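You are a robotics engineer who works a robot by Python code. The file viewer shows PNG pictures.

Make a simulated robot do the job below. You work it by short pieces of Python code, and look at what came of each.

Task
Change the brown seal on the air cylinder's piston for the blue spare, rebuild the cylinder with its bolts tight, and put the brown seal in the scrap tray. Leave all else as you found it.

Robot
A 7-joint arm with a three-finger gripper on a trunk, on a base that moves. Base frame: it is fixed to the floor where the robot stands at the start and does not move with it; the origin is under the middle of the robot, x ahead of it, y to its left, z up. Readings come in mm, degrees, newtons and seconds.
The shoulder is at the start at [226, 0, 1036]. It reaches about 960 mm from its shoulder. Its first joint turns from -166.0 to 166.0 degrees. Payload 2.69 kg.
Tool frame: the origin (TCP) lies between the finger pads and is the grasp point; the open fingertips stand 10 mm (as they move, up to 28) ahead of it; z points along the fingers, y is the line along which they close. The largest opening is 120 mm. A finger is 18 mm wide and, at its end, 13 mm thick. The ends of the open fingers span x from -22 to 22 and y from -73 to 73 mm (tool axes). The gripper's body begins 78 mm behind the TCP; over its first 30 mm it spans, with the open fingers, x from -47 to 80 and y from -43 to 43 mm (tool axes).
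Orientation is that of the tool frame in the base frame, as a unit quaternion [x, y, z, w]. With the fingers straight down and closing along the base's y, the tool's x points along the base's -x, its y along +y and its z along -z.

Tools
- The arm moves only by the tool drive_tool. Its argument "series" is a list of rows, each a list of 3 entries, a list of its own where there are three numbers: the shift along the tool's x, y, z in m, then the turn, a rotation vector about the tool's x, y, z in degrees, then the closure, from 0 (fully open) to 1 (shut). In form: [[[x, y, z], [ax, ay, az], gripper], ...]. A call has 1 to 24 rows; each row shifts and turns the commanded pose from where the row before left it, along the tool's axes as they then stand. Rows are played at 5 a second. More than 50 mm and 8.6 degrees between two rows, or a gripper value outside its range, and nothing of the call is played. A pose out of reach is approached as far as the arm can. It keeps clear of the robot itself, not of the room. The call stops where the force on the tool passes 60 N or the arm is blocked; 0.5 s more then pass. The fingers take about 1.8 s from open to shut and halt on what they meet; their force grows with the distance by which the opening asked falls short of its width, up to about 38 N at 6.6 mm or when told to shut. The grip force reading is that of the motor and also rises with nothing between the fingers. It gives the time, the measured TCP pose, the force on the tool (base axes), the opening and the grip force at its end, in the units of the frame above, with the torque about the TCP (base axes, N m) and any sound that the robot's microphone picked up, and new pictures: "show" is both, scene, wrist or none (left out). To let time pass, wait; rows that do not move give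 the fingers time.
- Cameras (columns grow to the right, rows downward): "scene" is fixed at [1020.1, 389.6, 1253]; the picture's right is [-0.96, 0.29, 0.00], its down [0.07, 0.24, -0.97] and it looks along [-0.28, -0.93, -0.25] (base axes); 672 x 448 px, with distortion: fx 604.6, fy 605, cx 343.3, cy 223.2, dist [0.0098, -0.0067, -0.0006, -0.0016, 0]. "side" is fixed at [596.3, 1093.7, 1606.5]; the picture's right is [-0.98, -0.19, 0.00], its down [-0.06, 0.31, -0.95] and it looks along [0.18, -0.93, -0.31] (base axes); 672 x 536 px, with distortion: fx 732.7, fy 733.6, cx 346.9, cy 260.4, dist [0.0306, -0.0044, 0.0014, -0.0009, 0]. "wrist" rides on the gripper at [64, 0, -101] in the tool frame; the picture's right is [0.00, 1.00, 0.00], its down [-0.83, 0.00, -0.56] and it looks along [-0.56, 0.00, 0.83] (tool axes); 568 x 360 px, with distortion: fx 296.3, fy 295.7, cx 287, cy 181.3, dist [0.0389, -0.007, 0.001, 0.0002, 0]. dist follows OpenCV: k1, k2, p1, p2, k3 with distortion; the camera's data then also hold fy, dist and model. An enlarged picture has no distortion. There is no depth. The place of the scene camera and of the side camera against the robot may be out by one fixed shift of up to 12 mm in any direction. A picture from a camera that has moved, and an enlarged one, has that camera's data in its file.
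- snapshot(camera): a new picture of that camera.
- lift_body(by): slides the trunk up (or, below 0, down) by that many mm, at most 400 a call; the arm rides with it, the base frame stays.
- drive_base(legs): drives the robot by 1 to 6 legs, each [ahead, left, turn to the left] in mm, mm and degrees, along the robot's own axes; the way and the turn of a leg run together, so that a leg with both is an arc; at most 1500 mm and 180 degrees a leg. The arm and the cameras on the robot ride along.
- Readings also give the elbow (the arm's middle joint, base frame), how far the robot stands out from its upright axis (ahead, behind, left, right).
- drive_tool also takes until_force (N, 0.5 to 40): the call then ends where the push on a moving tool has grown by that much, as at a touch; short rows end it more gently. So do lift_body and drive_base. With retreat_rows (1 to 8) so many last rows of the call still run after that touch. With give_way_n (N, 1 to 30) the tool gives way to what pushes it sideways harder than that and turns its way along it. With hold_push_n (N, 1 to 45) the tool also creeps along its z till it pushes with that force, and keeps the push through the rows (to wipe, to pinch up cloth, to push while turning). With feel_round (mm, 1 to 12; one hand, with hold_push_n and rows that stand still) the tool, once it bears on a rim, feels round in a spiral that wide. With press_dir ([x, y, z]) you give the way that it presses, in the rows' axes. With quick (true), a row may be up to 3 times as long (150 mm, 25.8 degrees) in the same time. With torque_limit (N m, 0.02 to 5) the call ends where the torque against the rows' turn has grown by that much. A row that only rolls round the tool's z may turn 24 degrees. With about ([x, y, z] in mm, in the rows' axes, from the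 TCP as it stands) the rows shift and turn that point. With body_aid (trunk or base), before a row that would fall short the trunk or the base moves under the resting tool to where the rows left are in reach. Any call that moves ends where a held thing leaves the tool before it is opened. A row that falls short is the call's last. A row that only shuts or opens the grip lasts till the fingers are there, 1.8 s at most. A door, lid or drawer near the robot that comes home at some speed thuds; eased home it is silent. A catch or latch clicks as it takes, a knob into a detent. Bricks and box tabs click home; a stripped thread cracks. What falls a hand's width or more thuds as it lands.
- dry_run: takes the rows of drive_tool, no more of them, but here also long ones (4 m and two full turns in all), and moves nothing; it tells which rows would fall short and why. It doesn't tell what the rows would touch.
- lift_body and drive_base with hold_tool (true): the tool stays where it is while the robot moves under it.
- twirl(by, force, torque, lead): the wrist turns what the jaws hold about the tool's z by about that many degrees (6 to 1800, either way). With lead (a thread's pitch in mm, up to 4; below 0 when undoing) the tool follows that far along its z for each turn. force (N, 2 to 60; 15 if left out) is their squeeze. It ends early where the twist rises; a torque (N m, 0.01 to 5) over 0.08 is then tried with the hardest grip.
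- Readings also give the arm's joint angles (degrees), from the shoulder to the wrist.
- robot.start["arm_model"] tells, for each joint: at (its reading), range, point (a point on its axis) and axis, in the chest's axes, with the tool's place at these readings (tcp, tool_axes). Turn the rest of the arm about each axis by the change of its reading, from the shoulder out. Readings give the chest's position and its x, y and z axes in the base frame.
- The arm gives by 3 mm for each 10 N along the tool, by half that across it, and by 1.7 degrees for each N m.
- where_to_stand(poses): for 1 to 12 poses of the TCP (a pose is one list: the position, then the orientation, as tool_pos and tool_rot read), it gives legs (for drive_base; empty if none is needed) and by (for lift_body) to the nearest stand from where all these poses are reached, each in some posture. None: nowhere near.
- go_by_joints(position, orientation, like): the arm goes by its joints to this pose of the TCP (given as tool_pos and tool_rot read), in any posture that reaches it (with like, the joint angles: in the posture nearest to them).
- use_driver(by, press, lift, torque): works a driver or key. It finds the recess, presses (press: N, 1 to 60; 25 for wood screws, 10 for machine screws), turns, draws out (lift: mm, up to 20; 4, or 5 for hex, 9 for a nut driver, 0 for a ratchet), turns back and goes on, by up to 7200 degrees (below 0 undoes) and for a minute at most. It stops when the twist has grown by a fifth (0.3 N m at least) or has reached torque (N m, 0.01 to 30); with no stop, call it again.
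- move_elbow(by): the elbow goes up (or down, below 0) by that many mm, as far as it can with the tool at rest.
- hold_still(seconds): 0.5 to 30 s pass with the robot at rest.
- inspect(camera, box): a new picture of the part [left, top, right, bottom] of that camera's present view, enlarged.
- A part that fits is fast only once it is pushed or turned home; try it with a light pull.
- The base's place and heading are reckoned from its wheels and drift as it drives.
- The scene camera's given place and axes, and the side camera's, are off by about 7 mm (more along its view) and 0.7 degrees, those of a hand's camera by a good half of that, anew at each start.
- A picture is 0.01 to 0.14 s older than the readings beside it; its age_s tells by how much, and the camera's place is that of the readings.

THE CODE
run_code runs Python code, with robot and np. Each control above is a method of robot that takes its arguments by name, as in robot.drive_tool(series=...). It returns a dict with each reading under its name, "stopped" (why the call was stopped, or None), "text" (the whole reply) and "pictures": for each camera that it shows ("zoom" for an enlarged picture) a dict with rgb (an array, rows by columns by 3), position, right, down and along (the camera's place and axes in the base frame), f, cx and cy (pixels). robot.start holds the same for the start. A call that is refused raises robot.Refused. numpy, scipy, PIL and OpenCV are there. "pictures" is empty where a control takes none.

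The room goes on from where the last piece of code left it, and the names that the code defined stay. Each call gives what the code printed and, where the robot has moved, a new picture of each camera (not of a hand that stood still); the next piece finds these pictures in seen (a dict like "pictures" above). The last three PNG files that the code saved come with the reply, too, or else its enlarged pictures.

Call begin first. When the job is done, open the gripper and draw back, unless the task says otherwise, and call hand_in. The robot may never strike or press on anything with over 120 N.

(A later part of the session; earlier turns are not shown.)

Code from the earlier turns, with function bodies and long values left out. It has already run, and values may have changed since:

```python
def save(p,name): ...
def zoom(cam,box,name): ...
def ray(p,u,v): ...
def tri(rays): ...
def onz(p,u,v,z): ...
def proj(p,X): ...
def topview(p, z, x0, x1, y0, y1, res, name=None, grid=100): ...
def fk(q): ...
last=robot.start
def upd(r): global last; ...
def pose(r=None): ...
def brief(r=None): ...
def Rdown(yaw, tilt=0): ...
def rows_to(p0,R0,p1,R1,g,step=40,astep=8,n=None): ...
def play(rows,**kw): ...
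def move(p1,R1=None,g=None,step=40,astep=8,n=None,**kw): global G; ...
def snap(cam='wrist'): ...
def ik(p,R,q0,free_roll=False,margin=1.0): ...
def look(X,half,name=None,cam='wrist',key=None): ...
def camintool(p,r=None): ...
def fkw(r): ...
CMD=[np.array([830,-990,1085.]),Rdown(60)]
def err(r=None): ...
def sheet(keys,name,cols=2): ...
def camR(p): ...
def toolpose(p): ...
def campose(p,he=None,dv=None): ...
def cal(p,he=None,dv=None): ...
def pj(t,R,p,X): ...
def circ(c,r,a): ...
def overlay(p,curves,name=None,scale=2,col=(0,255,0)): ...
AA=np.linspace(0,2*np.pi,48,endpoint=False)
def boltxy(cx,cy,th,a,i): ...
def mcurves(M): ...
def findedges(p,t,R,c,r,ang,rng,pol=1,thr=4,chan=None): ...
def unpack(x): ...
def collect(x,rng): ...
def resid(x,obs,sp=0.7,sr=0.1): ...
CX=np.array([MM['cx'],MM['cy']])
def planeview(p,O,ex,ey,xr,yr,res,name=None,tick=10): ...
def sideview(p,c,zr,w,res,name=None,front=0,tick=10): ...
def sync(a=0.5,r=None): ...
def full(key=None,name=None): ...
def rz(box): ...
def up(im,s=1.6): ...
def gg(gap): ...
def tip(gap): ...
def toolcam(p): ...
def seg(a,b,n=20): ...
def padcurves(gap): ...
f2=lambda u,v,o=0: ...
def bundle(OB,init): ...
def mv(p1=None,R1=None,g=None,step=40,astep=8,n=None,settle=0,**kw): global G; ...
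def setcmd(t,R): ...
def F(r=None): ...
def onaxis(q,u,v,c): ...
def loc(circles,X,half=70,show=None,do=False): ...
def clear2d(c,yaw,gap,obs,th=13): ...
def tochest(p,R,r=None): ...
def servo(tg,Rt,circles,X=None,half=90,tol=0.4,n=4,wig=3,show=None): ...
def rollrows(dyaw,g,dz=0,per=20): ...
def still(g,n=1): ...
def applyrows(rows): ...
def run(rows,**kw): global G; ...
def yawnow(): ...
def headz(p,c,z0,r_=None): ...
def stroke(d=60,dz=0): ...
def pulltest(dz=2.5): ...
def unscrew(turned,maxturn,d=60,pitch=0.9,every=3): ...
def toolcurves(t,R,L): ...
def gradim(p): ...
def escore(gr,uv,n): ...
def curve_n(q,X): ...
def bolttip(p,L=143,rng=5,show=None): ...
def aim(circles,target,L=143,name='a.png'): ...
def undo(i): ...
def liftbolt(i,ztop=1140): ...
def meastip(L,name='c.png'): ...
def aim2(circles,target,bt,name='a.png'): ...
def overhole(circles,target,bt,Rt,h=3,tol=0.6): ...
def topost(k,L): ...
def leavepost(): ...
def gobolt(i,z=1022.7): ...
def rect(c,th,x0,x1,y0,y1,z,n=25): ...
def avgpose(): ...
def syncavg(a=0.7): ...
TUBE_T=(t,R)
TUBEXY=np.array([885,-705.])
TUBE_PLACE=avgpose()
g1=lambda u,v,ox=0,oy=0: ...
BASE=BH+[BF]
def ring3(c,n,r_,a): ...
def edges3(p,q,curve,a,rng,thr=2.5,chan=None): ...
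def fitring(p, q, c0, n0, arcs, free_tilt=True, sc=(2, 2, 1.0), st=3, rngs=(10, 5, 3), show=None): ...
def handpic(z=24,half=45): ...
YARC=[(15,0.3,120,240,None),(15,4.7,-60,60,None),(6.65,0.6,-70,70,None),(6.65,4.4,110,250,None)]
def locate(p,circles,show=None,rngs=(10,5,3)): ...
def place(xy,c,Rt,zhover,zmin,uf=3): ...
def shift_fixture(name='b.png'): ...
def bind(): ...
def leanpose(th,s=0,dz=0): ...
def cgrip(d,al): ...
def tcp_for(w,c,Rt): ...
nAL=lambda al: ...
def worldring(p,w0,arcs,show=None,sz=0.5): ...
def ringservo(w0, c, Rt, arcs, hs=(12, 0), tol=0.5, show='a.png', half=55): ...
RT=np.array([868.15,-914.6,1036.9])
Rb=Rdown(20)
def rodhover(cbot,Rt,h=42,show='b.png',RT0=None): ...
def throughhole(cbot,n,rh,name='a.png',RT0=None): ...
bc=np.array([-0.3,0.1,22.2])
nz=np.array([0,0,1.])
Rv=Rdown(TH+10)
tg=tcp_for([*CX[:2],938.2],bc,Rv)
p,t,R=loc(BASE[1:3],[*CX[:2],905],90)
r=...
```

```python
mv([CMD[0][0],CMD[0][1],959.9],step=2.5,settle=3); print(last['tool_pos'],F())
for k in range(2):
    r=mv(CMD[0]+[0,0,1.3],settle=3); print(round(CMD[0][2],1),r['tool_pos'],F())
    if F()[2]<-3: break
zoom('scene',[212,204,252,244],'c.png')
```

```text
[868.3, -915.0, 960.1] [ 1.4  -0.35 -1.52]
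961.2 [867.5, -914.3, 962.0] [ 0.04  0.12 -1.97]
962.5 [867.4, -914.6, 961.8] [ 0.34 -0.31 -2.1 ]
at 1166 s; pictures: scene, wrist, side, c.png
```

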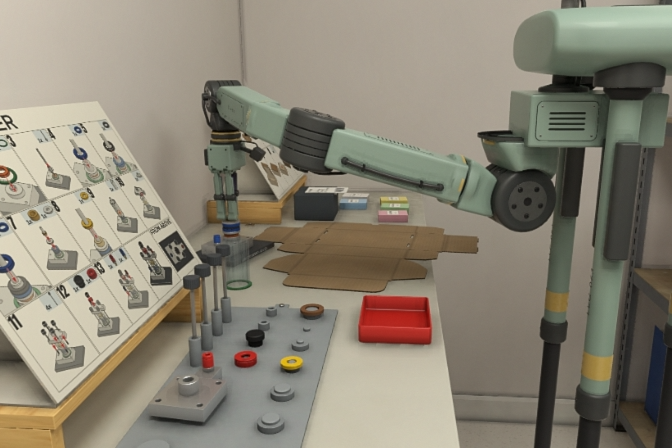

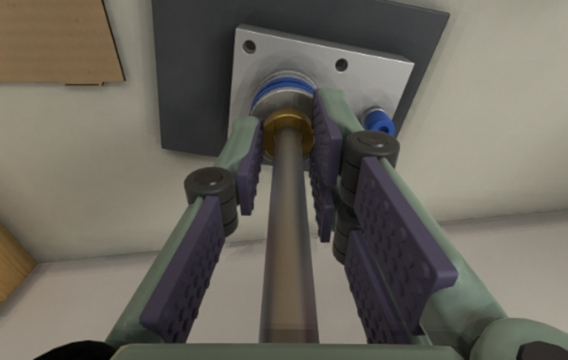

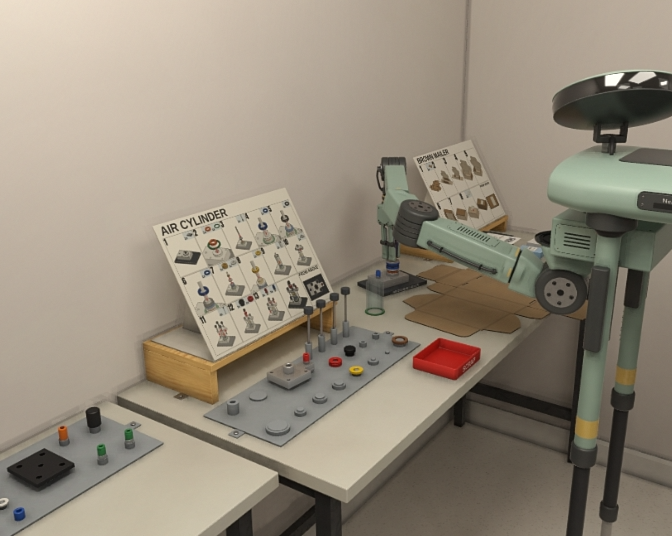

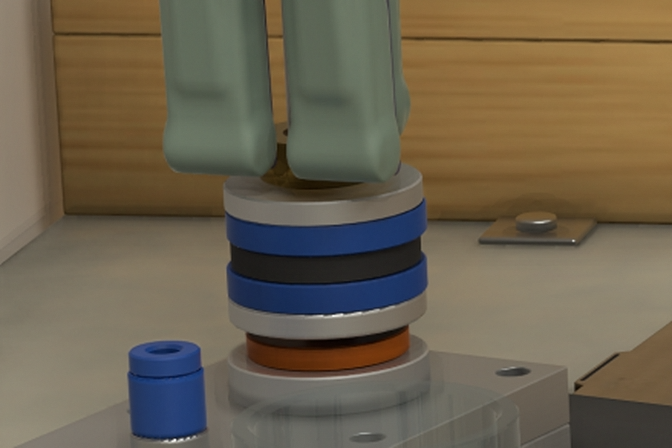

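```python
r=mv([CMD[0][0]+0.3,CMD[0][1],958.6],step=1.3,settle=3); print(r['tool_pos'],F())
mv(g=gg(38),settle=3); print(last['tool_pos'],F())
r=mv(CMD[0]+[0,0,20],step=6,until_force=4)
mv([CMD[0][0],CMD[0][1],1090],step=25,settle=1)
mv([800,-780,1085],Rdown(-10,0))
zoom('scene',[216,208,248,242],'b.png')
w0=np.array([866.6,-330.5,869.3])
mv([815,-480,1040],Rb,g=gg(44))
mv([866.6,-330.5,1000],Rb); mv([866.6,-330.5,950],Rb,settle=3)
p=look(w0,40); w=worldring(p,w0,YARC,show='a.png'); print(w)
```

```text
[868.1, -914.6, 959.2] [-0.06  0.18 -0.4 ]
[868.2, -914.4, 959.3] [ 0.06 -0.03  0.08]
  ring c [-1.96  1.49 82.32] tilt [-0.  0.] rms 0.41
[ 867.49 -330.08  868.83]
at 1178 s; pictures: scene, wrist, side, b.png, a.png
```

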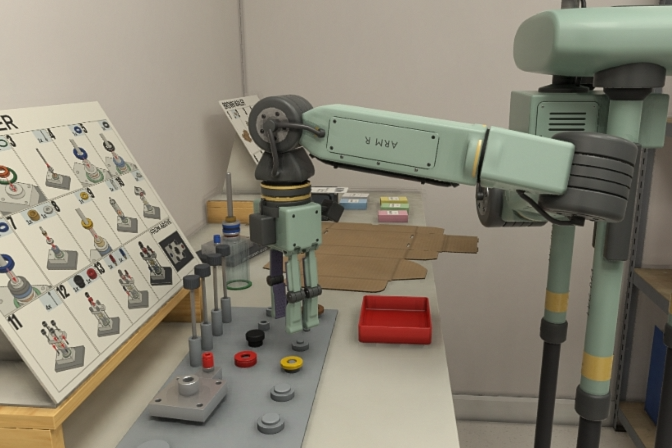

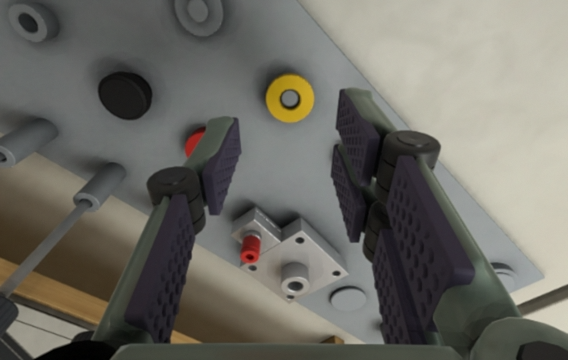

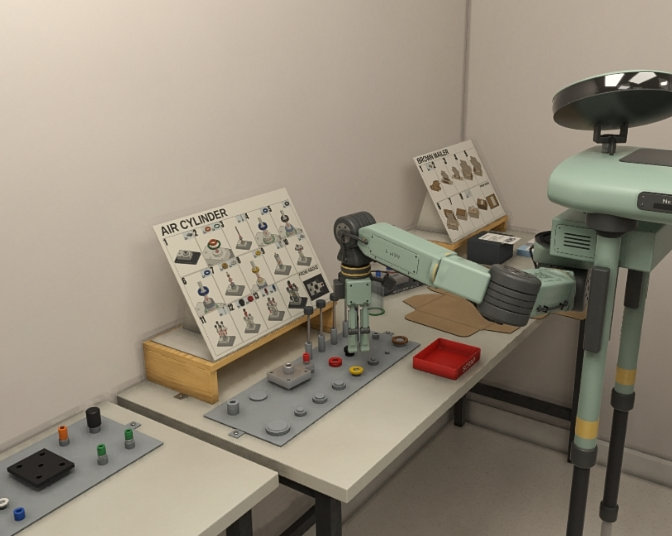

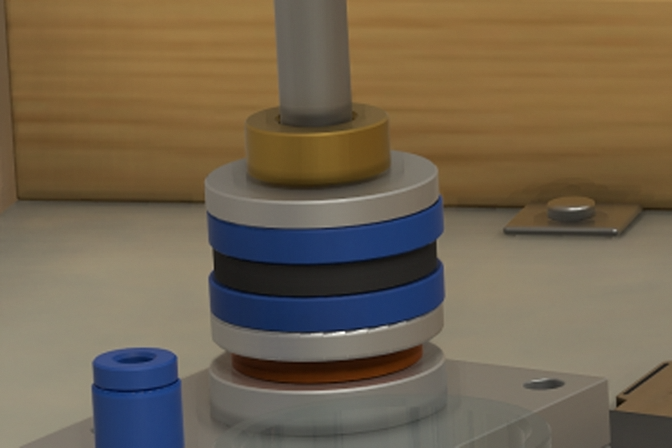

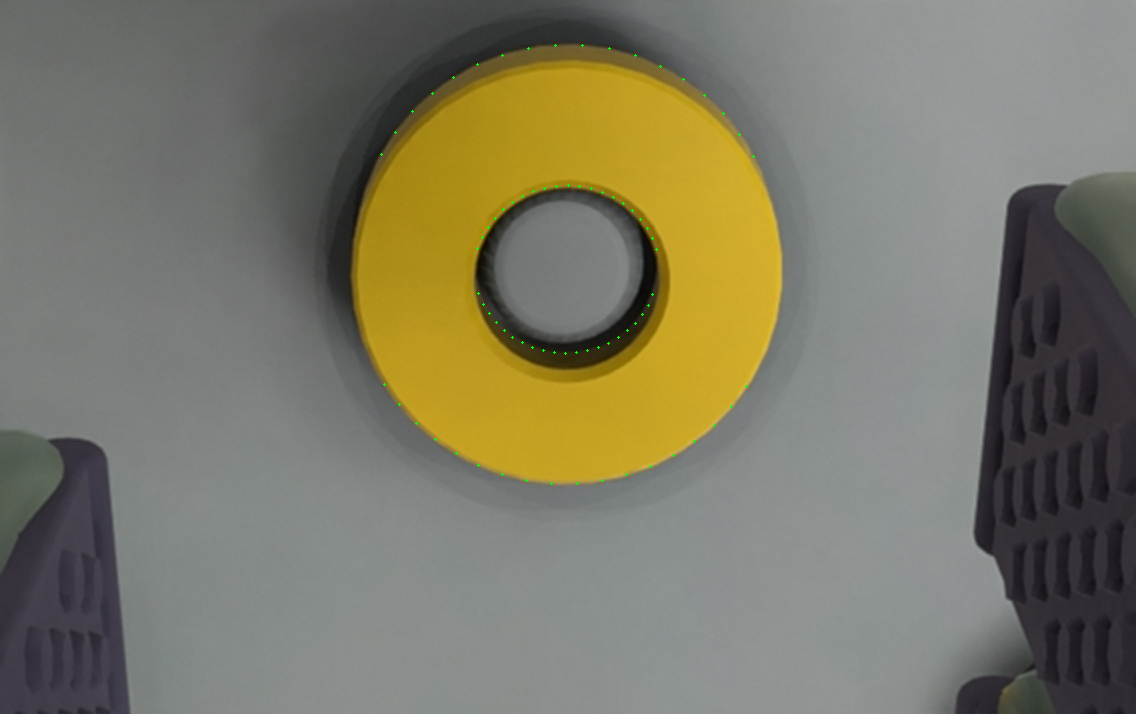

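```python
cy_=np.array([0,0,22.6])
w0=np.array([867.3,-330.2,869.2])
mv(g=gg(42))
cc=ringservo(w0,cy_,Rb,YARC,show='b.png',half=42); print(cc)
assert cc is not None and np.abs(cc-cy_).max()<1.2
mv(g=gg(35),settle=2); mv(g=gg(23.5),settle=4); brief()
r=mv(CMD[0]+[0,0,10],step=2,until_force=5,settle=1)
mv(CMD[0]+[0,0,60],step=15,settle=1)
mv([815,-480,1050],Rb); mv([800,-780,1090],Rdown(-20),settle=3); brief()
p=handpic(25,38); yc,yn=fitring(p,toolcam(p),cy_,[0,0,1],YARC,show='a.png',sc=(2,2,0.3))
```

```text
ring c [-0.44  0.31 36.69] tilt [0. 0.] rms 0.48
   h 12 ring minus wanted [ 0.26  0.48 -2.09]
  ring c [ 0.07 -0.64 22.58] tilt [0. 0.] rms 0.45
   h 0 ring minus wanted [ 0.16 -0.62  0.02]
  ring c [ 0.66 -0.4  21.73] tilt [0. 0.] rms 0.54
   h 0 ring minus wanted [-0.48 -0.6   0.87]
  ring c [ 0.21  0.47 22.71] tilt [0. 0.] rms 0.49
   h 0 ring minus wanted [-0.36  0.37 -0.12]
[ 0.21  0.47 22.71]
t 1188.5 pos [866.8, -330.6, 892.2] z [0.006, 0.001, -1.0] F [0.4, -1.1, -0.3] T [0.06, 0.0, 0.03] gap 29.1 gf 24.9 stop None
   q [-99.9, 99.1, 82.8, 109.9, 79.2, 93.4, 124.8] elbow [553.4, -153.7, 1095.5] trunk [-614.0, -1.0]
   >> mean force: [0.03, -0.07, 0.01]
   >> joints allow a turn about the tool's z of: [40.0, -150.0]
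t 1195.1 pos [798.1, -779.7, 1090.4] z [-0.003, -0.004, -1.0] F [-0.4, -0.5, -1.2] T [0.08, 0.01, 0.01] gap 29.1 gf 25.6 stop None
   q [-38.8, 117.0, 71.1, 92.0, 60.9, 105.7, 114.1] elbow [743.5, -439.3, 1210.2] trunk [-614.0, -1.0]
   >> mean force: [0.17, -0.85, 0.25]
   >> joints allow a turn about the tool's z of: [60.0, -290.0]
  ring c [-0.02  0.2  22.41] tilt [2.07 0.87] rms 0.26
at 1195 s; pictures: scene, wrist, side, b.png, a.png
```

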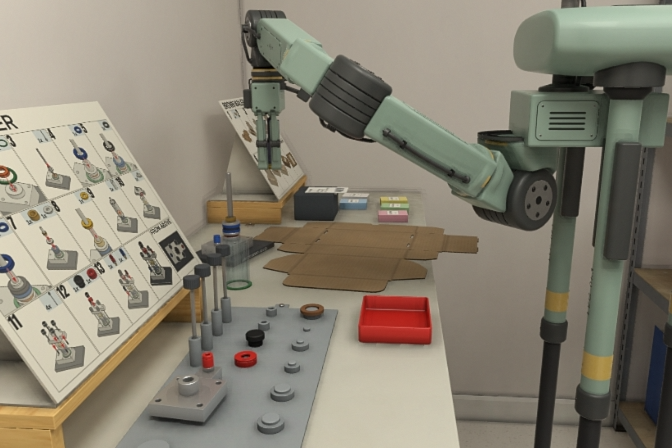

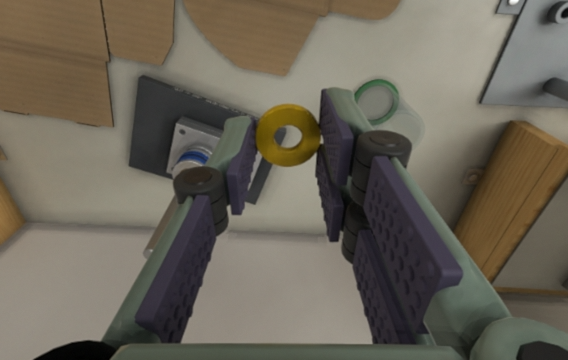

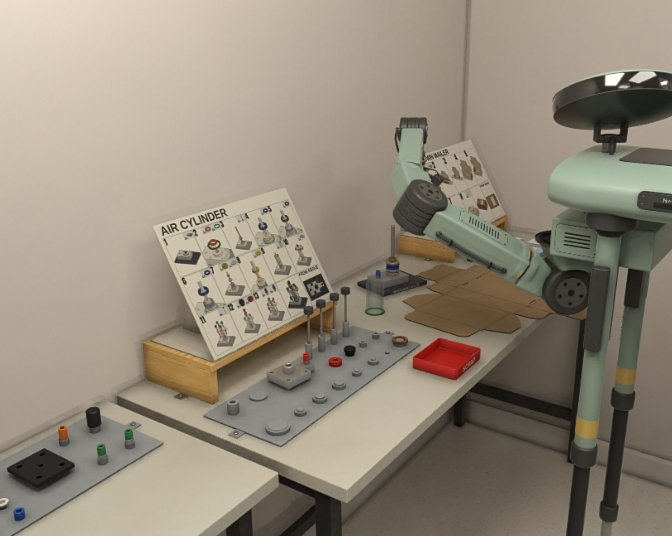

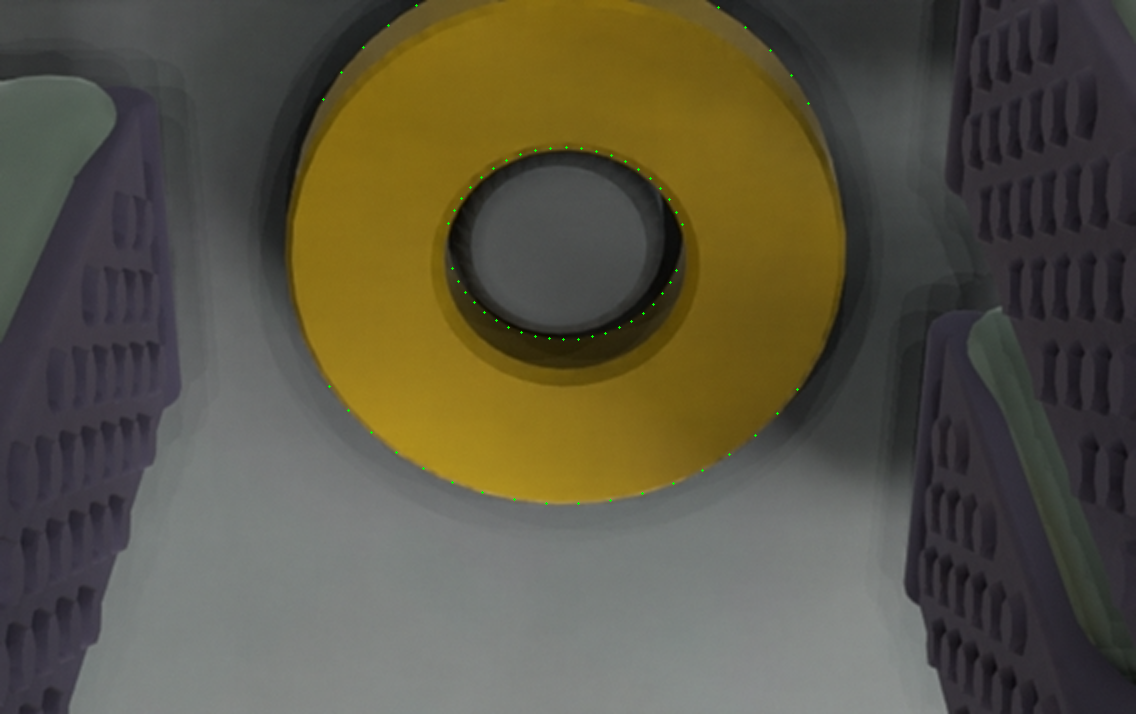

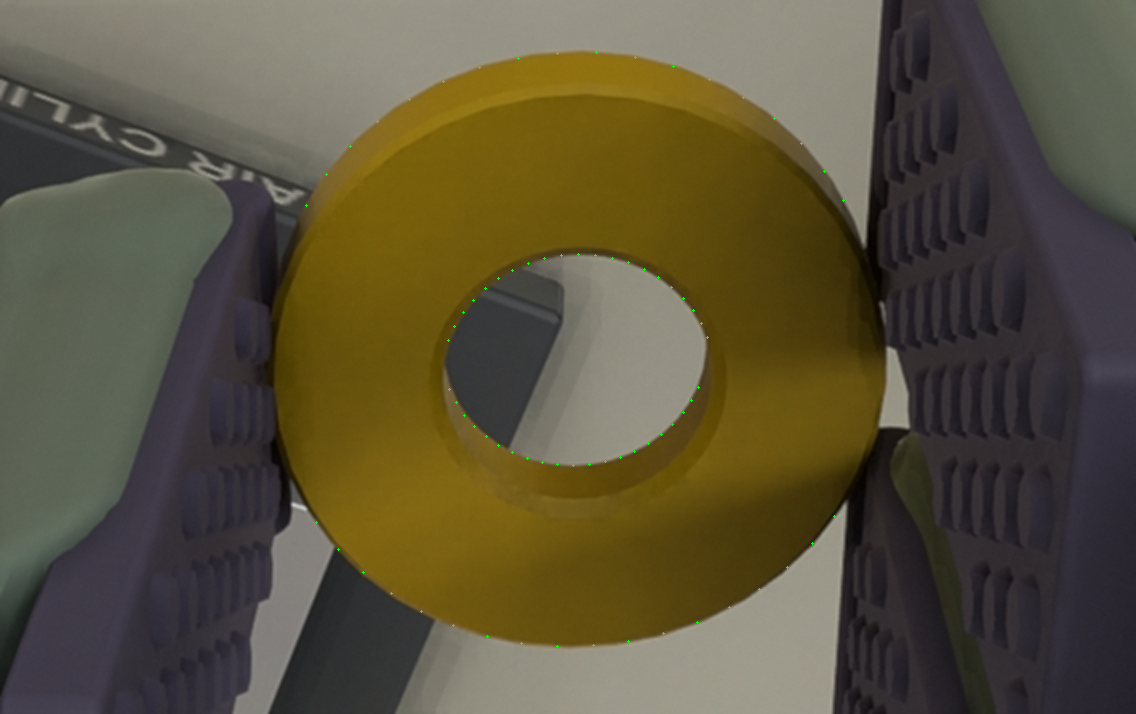

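```python
yb=yc+5*yn
mv(tcp_for(RT+[0,0,25],yb,Rv),Rv,step=25,settle=3)
p,t,R=loc(BASE,[*CX[:2],905],90,do=True)
mv(tcp_for(RT+[0,0,9],yb,Rv),Rv,step=8,settle=2)
mv(tcp_for(RT+[0,0,2],yb,Rv),Rv,step=3,settle=3,until_force=3)
p,t,R=loc(BASE,[*CX[:2],905],90); print('hole-rod',t+R@yb-RT)
p=throughhole(yb,nz,6.65)
```

```text
true [ 865.12 -914.23 1090.63] true-cmd [-3.07  0.42  1.32] [ 0.01 -0.11 -0.3 ] rms 0.34
  true [ 867.81 -914.28 1064.43] true-cmd [-0.38  0.37 -1.88] [ 0.08 -0.17  0.29] rms 0.35
hole-rod [-0.3   0.41  0.12]
hole-rod by pose [ 0.78 -0.2   0.25]
at 1200 s; pictures: scene, wrist, side, a.png
```

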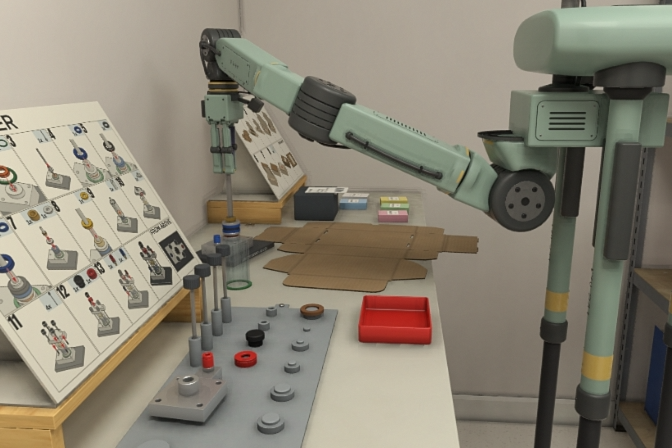

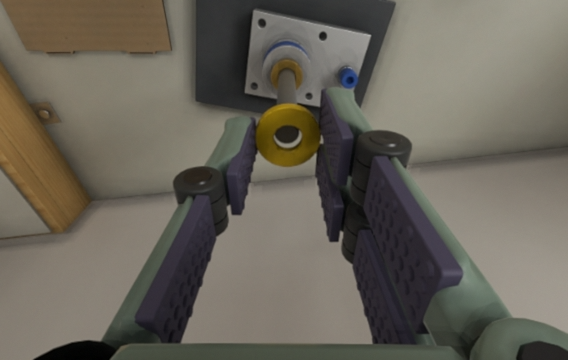

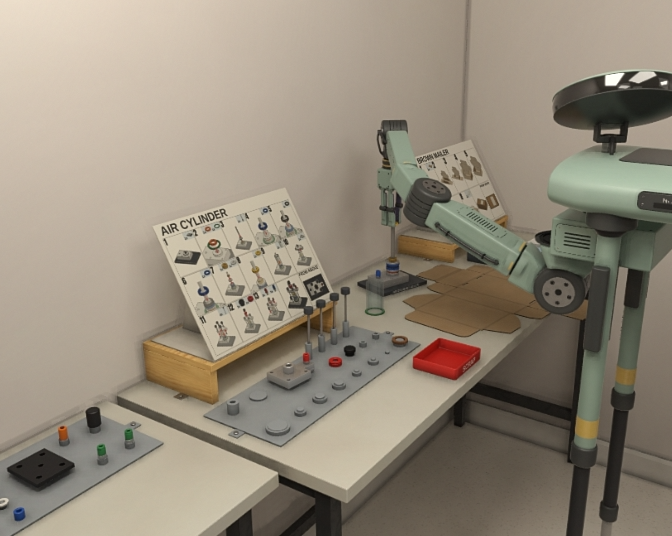

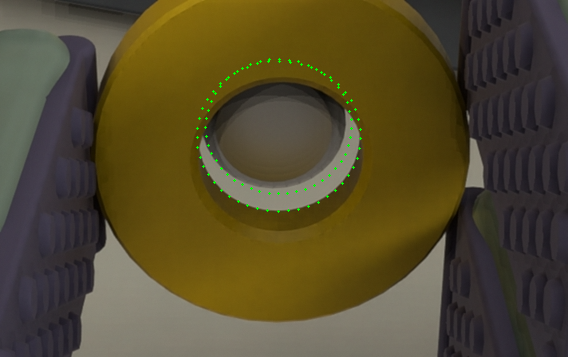

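```python
setcmd(t,CMD[1])
d=CMD[1]@[0.5,-0.4,0]
tg=tcp_for([*CX[:2],943.2],yc,Rv); print(tg)
r=mv([t[0]+d[0],t[1]+d[1],t[2]-9],step=1.3,until_force=3,settle=1); brief()
if not r['stopped']:
    r=mv([tg[0],tg[1],978],step=4,until_force=3,settle=3)
    p,t,R=loc(BASE,[*CX[:2],905],90); print('ring top',t+R@yc)
    if not r['stopped']:
        setcmd(t,CMD[1]); r=mv(tg+[0,0,-3],step=1.3,until_force=3); brief()
p,t,R=loc(BASE[1:3],[*CX[:2],905],90,show='a.png'); print('ring top',t+R@yc)
zoom('scene',[212,204,252,244],'c.png')
```

```text
[ 867.97 -914.85  965.61]
t 1201.5 pos [867.6, -915.4, 1055.9] z [0.005, 0.003, -1.0] F [-1.0, 0.3, 0.5] T [-0.03, 0.0, 0.01] gap 29.1 gf 24.9 stop None
   q [-11.6, 112.7, 83.9, 58.8, 73.2, 106.5, 136.3] elbow [745.2, -594.1, 1181.2] trunk [-614.0, -1.0]
   >> joints allow a turn about the tool's z of: [30.0, -310.0]
  true [ 867.68 -914.98  978.26] true-cmd [-0.29 -0.14  0.26] [ 0.08 -0.09  0.3 ] rms 0.46
ring top [ 867.83 -914.79  955.85]
  STOP: stopped in row 13: the force on the tool changed by as much as was asked; the commanded pose now lies on the row's line, as far along as the tool got
t 1209.7 pos [867.2, -915.7, 964.4] z [0.005, 0.003, -1.0] F [0.7, 0.2, 0.7] T [0.01, -0.08, 0.01] gap 29.1 gf 25.6 stop stopped in row 13: the force on the tool changed by as much as was asked; the commanded pose now lies on the row's line, as far along as the tool got
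   q [-15.7, 105.9, 86.6, 69.3, 76.3, 98.7, 132.0] elbow [767.2, -574.6, 1139.4] trunk [-614.0, -1.0]
   >> joints allow a turn about the tool's z of: [40.0, -310.0]
   >> stopped in row 13: the force on the tool changed by as much as was asked; the commanded pose now lies on the row's line, as far along as the tool got
  true [ 867.48 -915.38  964.25] true-cmd [-0.45 -0.52 -0.17] [ 0.12 -0.21  0.26] rms 0.41
ring top [ 867.68 -915.17  941.83]
at 1210 s; pictures: scene, wrist, side, a.png, c.png
```

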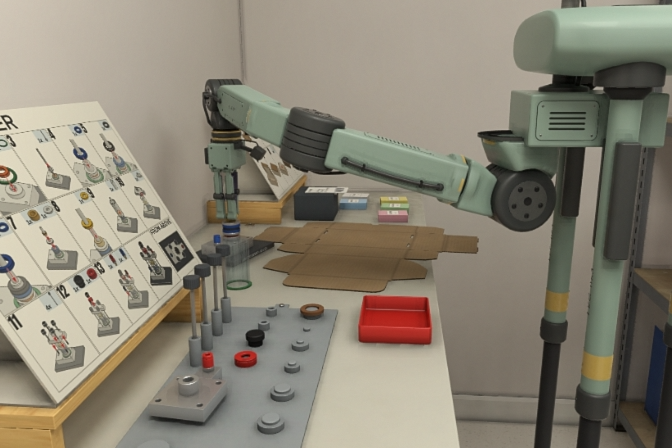

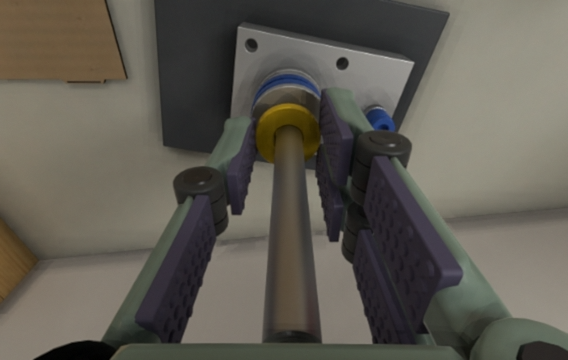

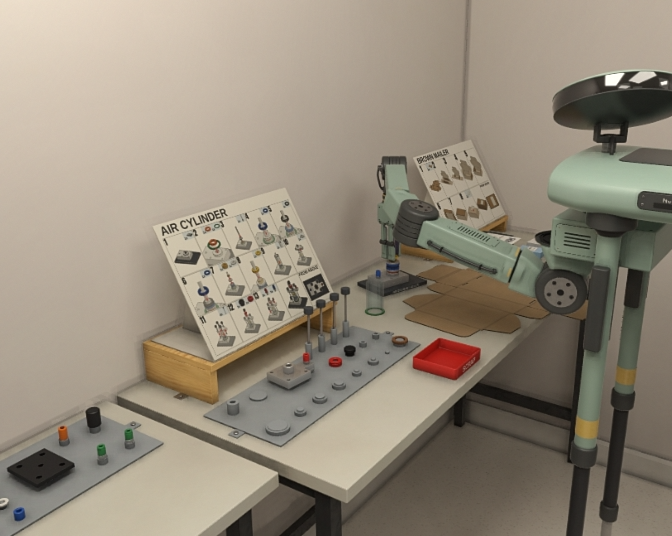

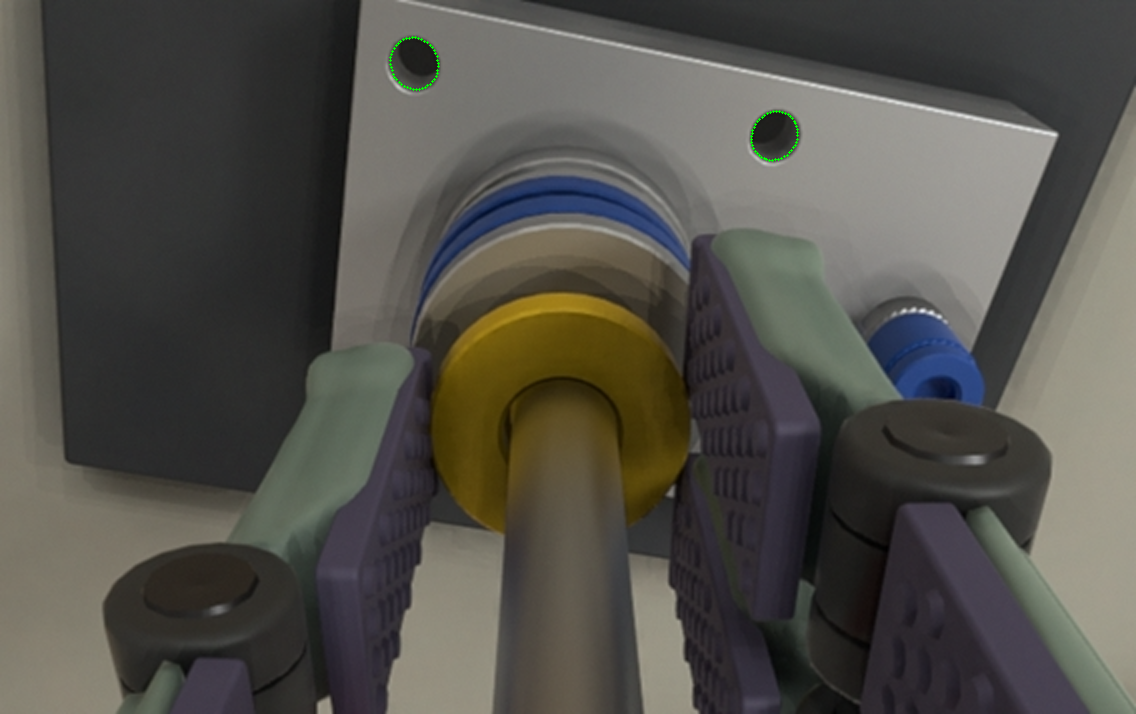

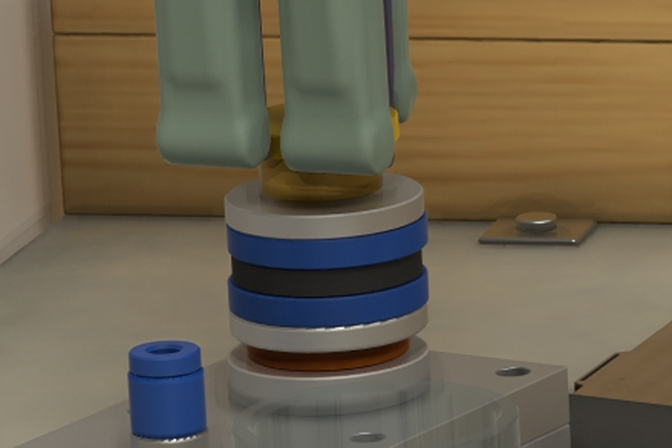

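```python
mv(g=gg(44),settle=3)
r=mv(CMD[0]+[0,0,20],step=6,until_force=4)
mv([CMD[0][0],CMD[0][1],1090],step=25,settle=1)
mv([830,-780,1085],Rdown(-10,0),g=gg(66))
zoom('scene',[214,204,252,242],'b.png')
mv([TUBEXY[0],TUBEXY[1],1020],Rdown(0),settle=3)
p=look([*TUBEXY[:2],900],75,'a.png'); print(TUBEXY)
zoom('side',[150,180,340,370],'c.png')
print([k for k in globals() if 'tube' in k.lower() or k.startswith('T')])
```

```text
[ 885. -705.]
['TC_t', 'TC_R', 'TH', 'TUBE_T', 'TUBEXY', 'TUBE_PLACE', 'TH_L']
at 1217 s; pictures: scene, wrist, side, b.png, a.png, c.png
```

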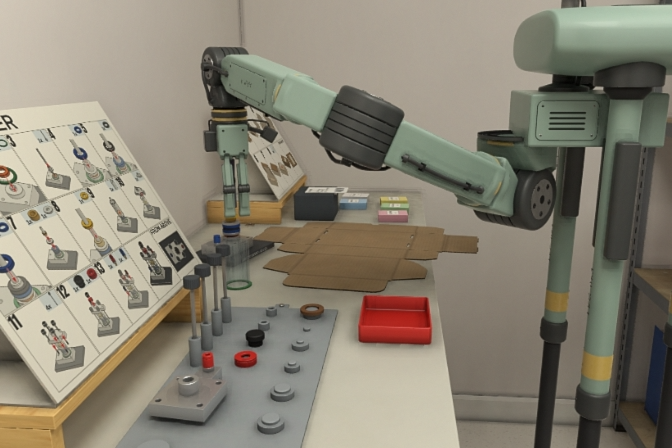

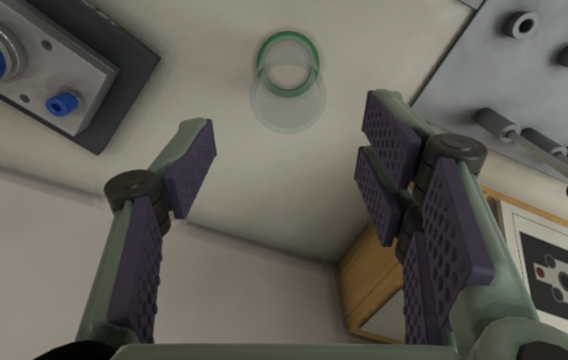

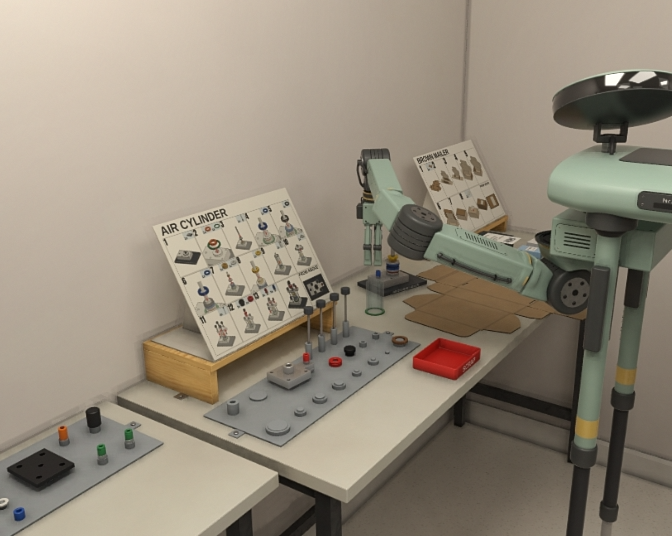

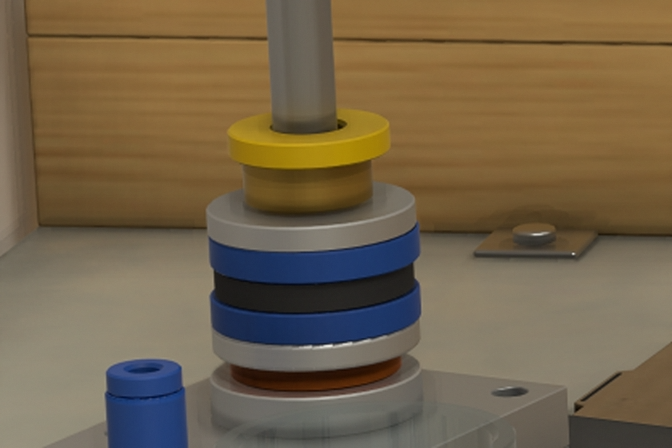

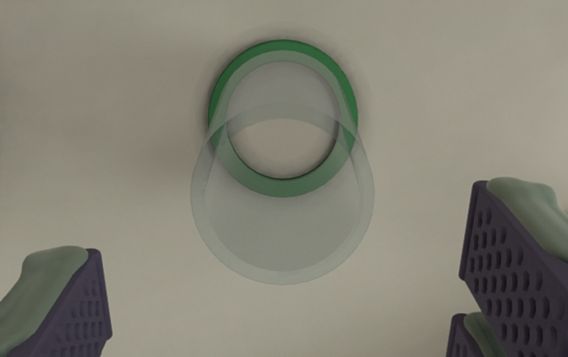

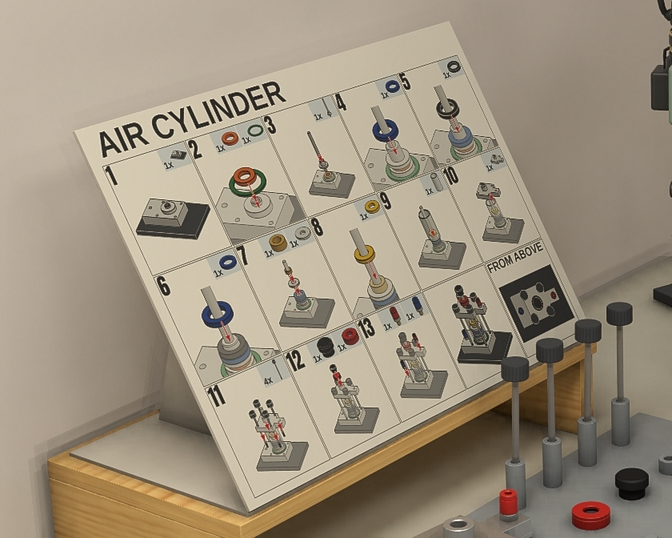

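```python
print(TUBE_T,TUBE_PLACE)
p=look([*TUBEXY[:2],895],60)
q=cal(p)
overlay(q,[circ(np.array([885.7,-704.5,940.]),23.7,AA),circ(np.array([885.7,-704.5,940.]),20.5,AA),circ(np.array([885.7,-704.5,855.]),26.5,AA),circ(np.array([885.7,-704.5,855.]),20.5,AA)],'a.png')
zoom('scene',[215,235,260,295],'b.png')
```

```text
(array([ 868.36, -914.29,  977.91]), array([[-0.75,  0.66, -0.  ],
       [ 0.66,  0.75,  0.  ],
       [ 0.  ,  0.  , -1.  ]])) (array([ 885.67, -704.5 ,  943.09]), array([[-1.  , -0.01,  0.  ],
       [-0.01,  1.  , -0.  ],
       [-0.  , -0.  , -1.  ]]))
at 1217 s; pictures: a.png, b.png
```

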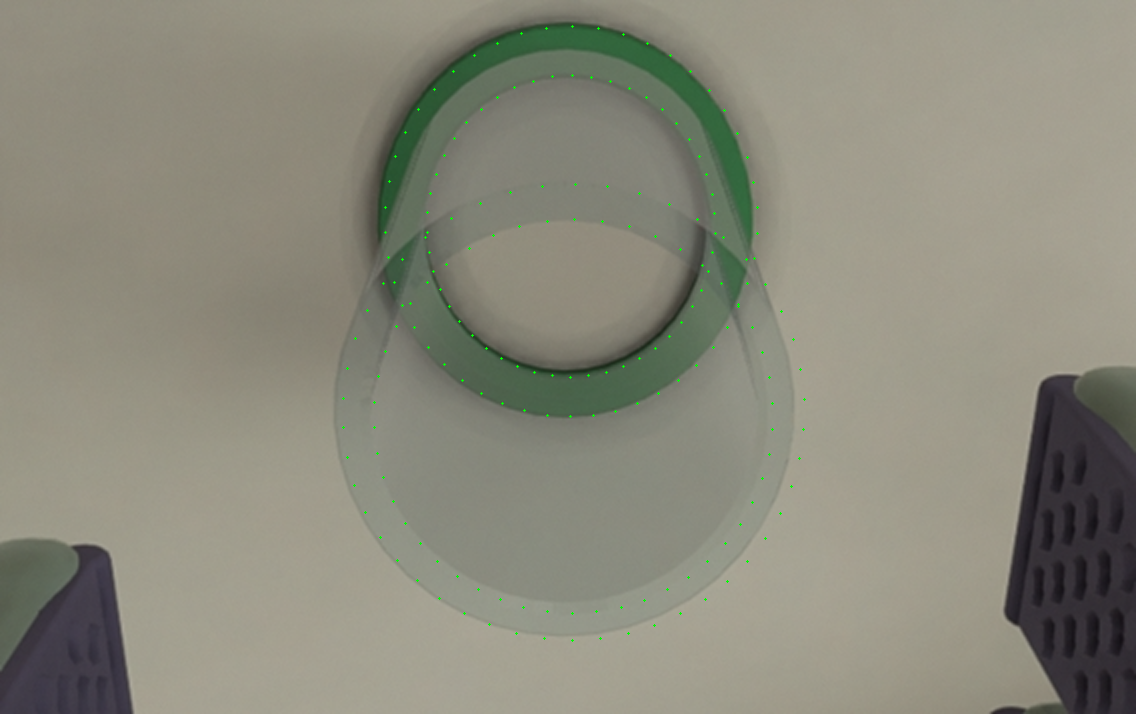

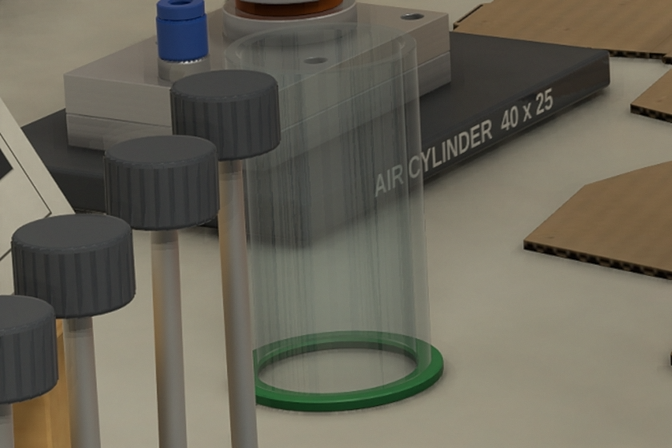

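```python
GRN=[-1,1.5,-0.5]
TARC=[(23.7,0,110,250,None),(20.2,0,-60,60,None),(20.2,0,120,240,None),(26.7,87.7,-80,80,GRN),(26.7,85.2,120,240,GRN),(20.2,87.7,120,240,GRN)]
w=worldring(p,[885.5,-705.2,940],TARC,show='b.png'); print(w)
R0=Rdown(0); ct=np.array([0,0,3.0])
mv([w[0],w[1],980],R0,step=15,settle=3)
p=look([*w[:2],900],85); w2=worldring(p,w,TARC,show='a.png'); print(w2, toolpose(p)[0]-CMD[0])
```

```text
ring c [-0.73  0.17 80.36] tilt [-0. -0.] rms 0.46
[ 885.71 -705.47  939.34]
  ring c [-1.34  0.16 40.95] tilt [ 0. -0.] rms 0.49
[ 886.44 -705.06  939.4 ] [-0.57  0.38  0.35]
at 1218 s; pictures: scene, wrist, side, b.png, a.png
```

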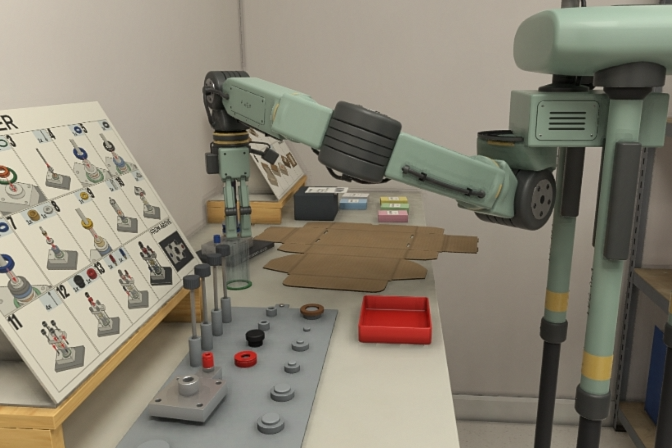

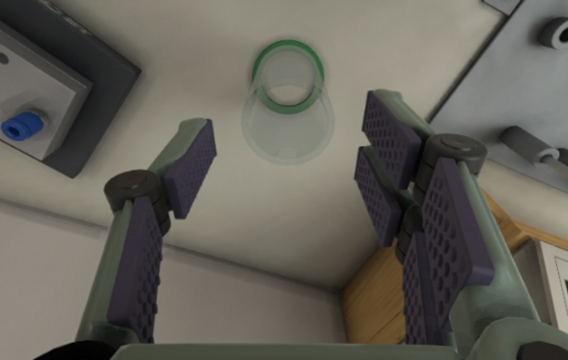

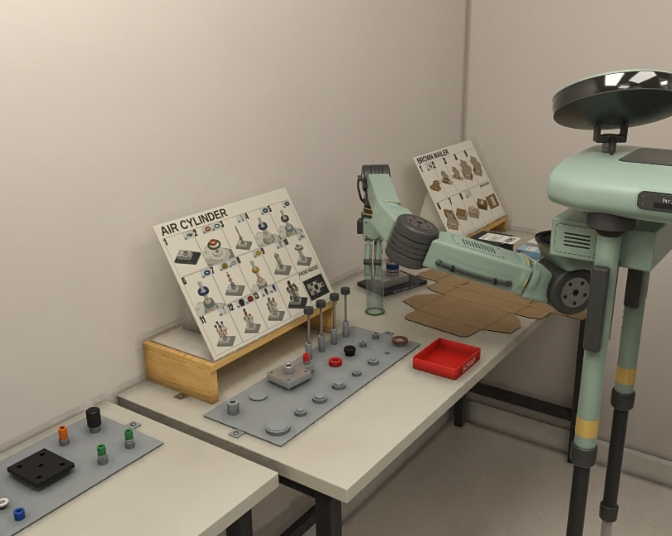

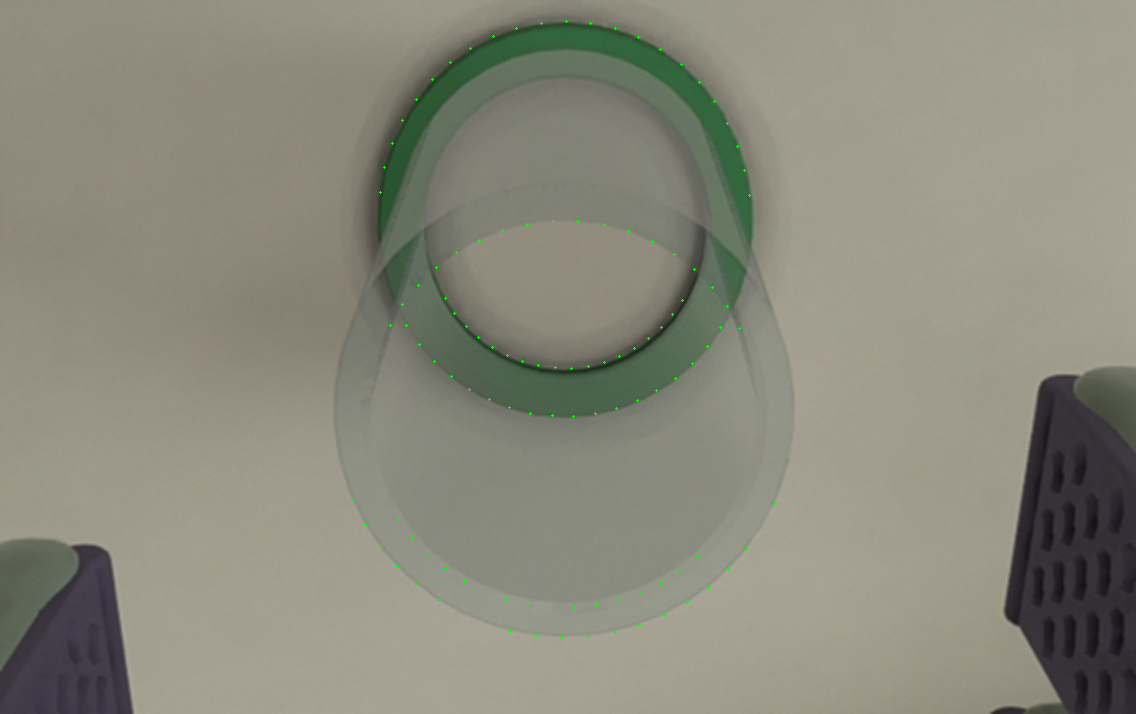

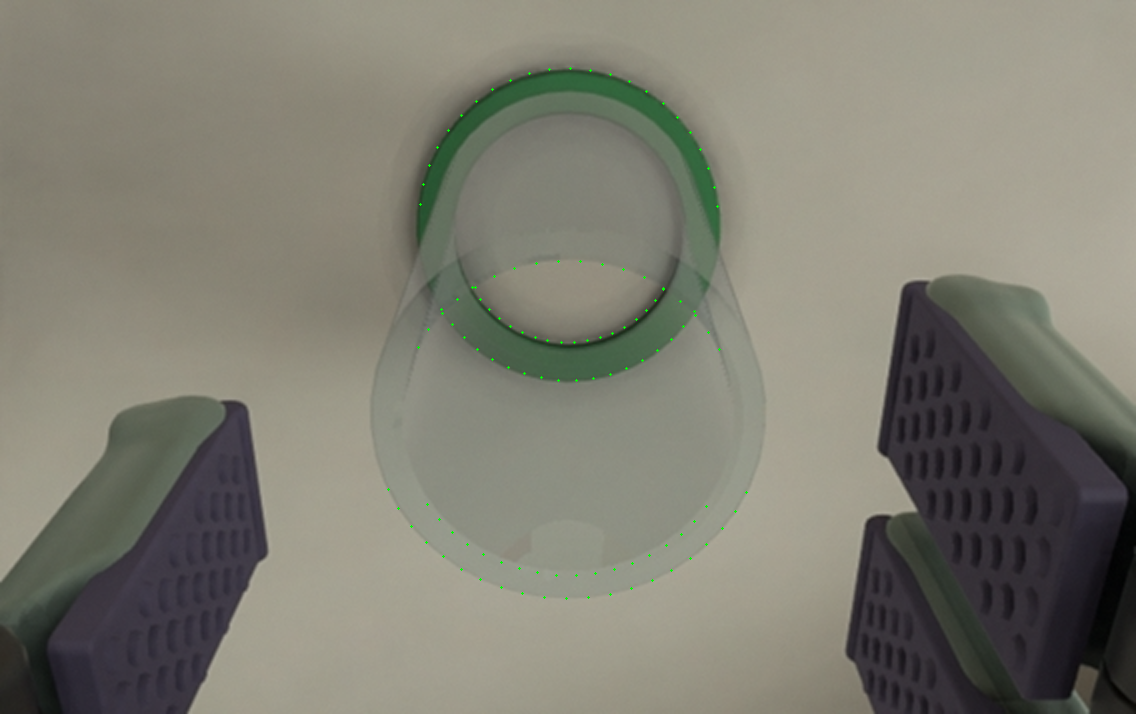

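```python
WT=np.array([886.2,-705.2,939.5])
t,R=toolpose(p); setcmd(t+WT-w2,CMD[1])
for k in range(3):
    r=mv(WT+[0,0,3.3],R0,step=5,until_force=3,settle=3)
    p=look([*WT[:2],905],105); t,R=toolpose(p)
    c,n=fitring(p,toolcam(p),R.T@(WT-t),R.T@[0,0,-1.],TARC,free_tilt=False,sc=(2,2,0.3),show='a.png')
    if np.hypot(*c[:2])<0.5 or k==2: break
    setcmd(WT-R@c,CMD[1]); mv(WT+[0,0,7],R0)
print(c,r['stopped'])
if np.hypot(*c[:2])<1.0 and not r['stopped']:
    mv(g=gg(54),settle=2); mv(g=gg(49),settle=2); mv(g=gg(39),settle=4); brief()
    p=look([*WT[:2],905],105); tc,tn=fitring(p,toolcam(p),c,[0,0,1],TARC,sc=(2,2,0.3),show='a.png')
```

```text
ring c [0.49 0.59 3.93] tilt [ 0. -0.] rms 0.48
  ring c [-0.52 -0.64  4.08] tilt [ 0. -0.] rms 0.5
  ring c [0.56 0.61 2.1 ] tilt [ 0. -0.] rms 0.52
[0.56 0.61 2.1 ] None
t 1227.2 pos [886.7, -705.3, 941.7] z [0.0, -0.002, -1.0] F [0.4, 0.0, 0.1] T [-0.02, 0.01, 0.01] gap 47.1 gf 37.3 stop None
   q [-49.7, 105.0, 82.3, 98.4, 73.9, 95.0, 105.3] elbow [758.3, -371.1, 1137.5] trunk [-614.0, -1.0]
   >> mean force: [-0.12, 0.0, -0.03]
   >> joints allow a turn about the tool's z of: [70.0, -280.0]
  ring c [0.5  0.02 2.43] tilt [-0.33 -0.53] rms 0.36
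at 1227 s; pictures: scene, wrist, side, a.png
```

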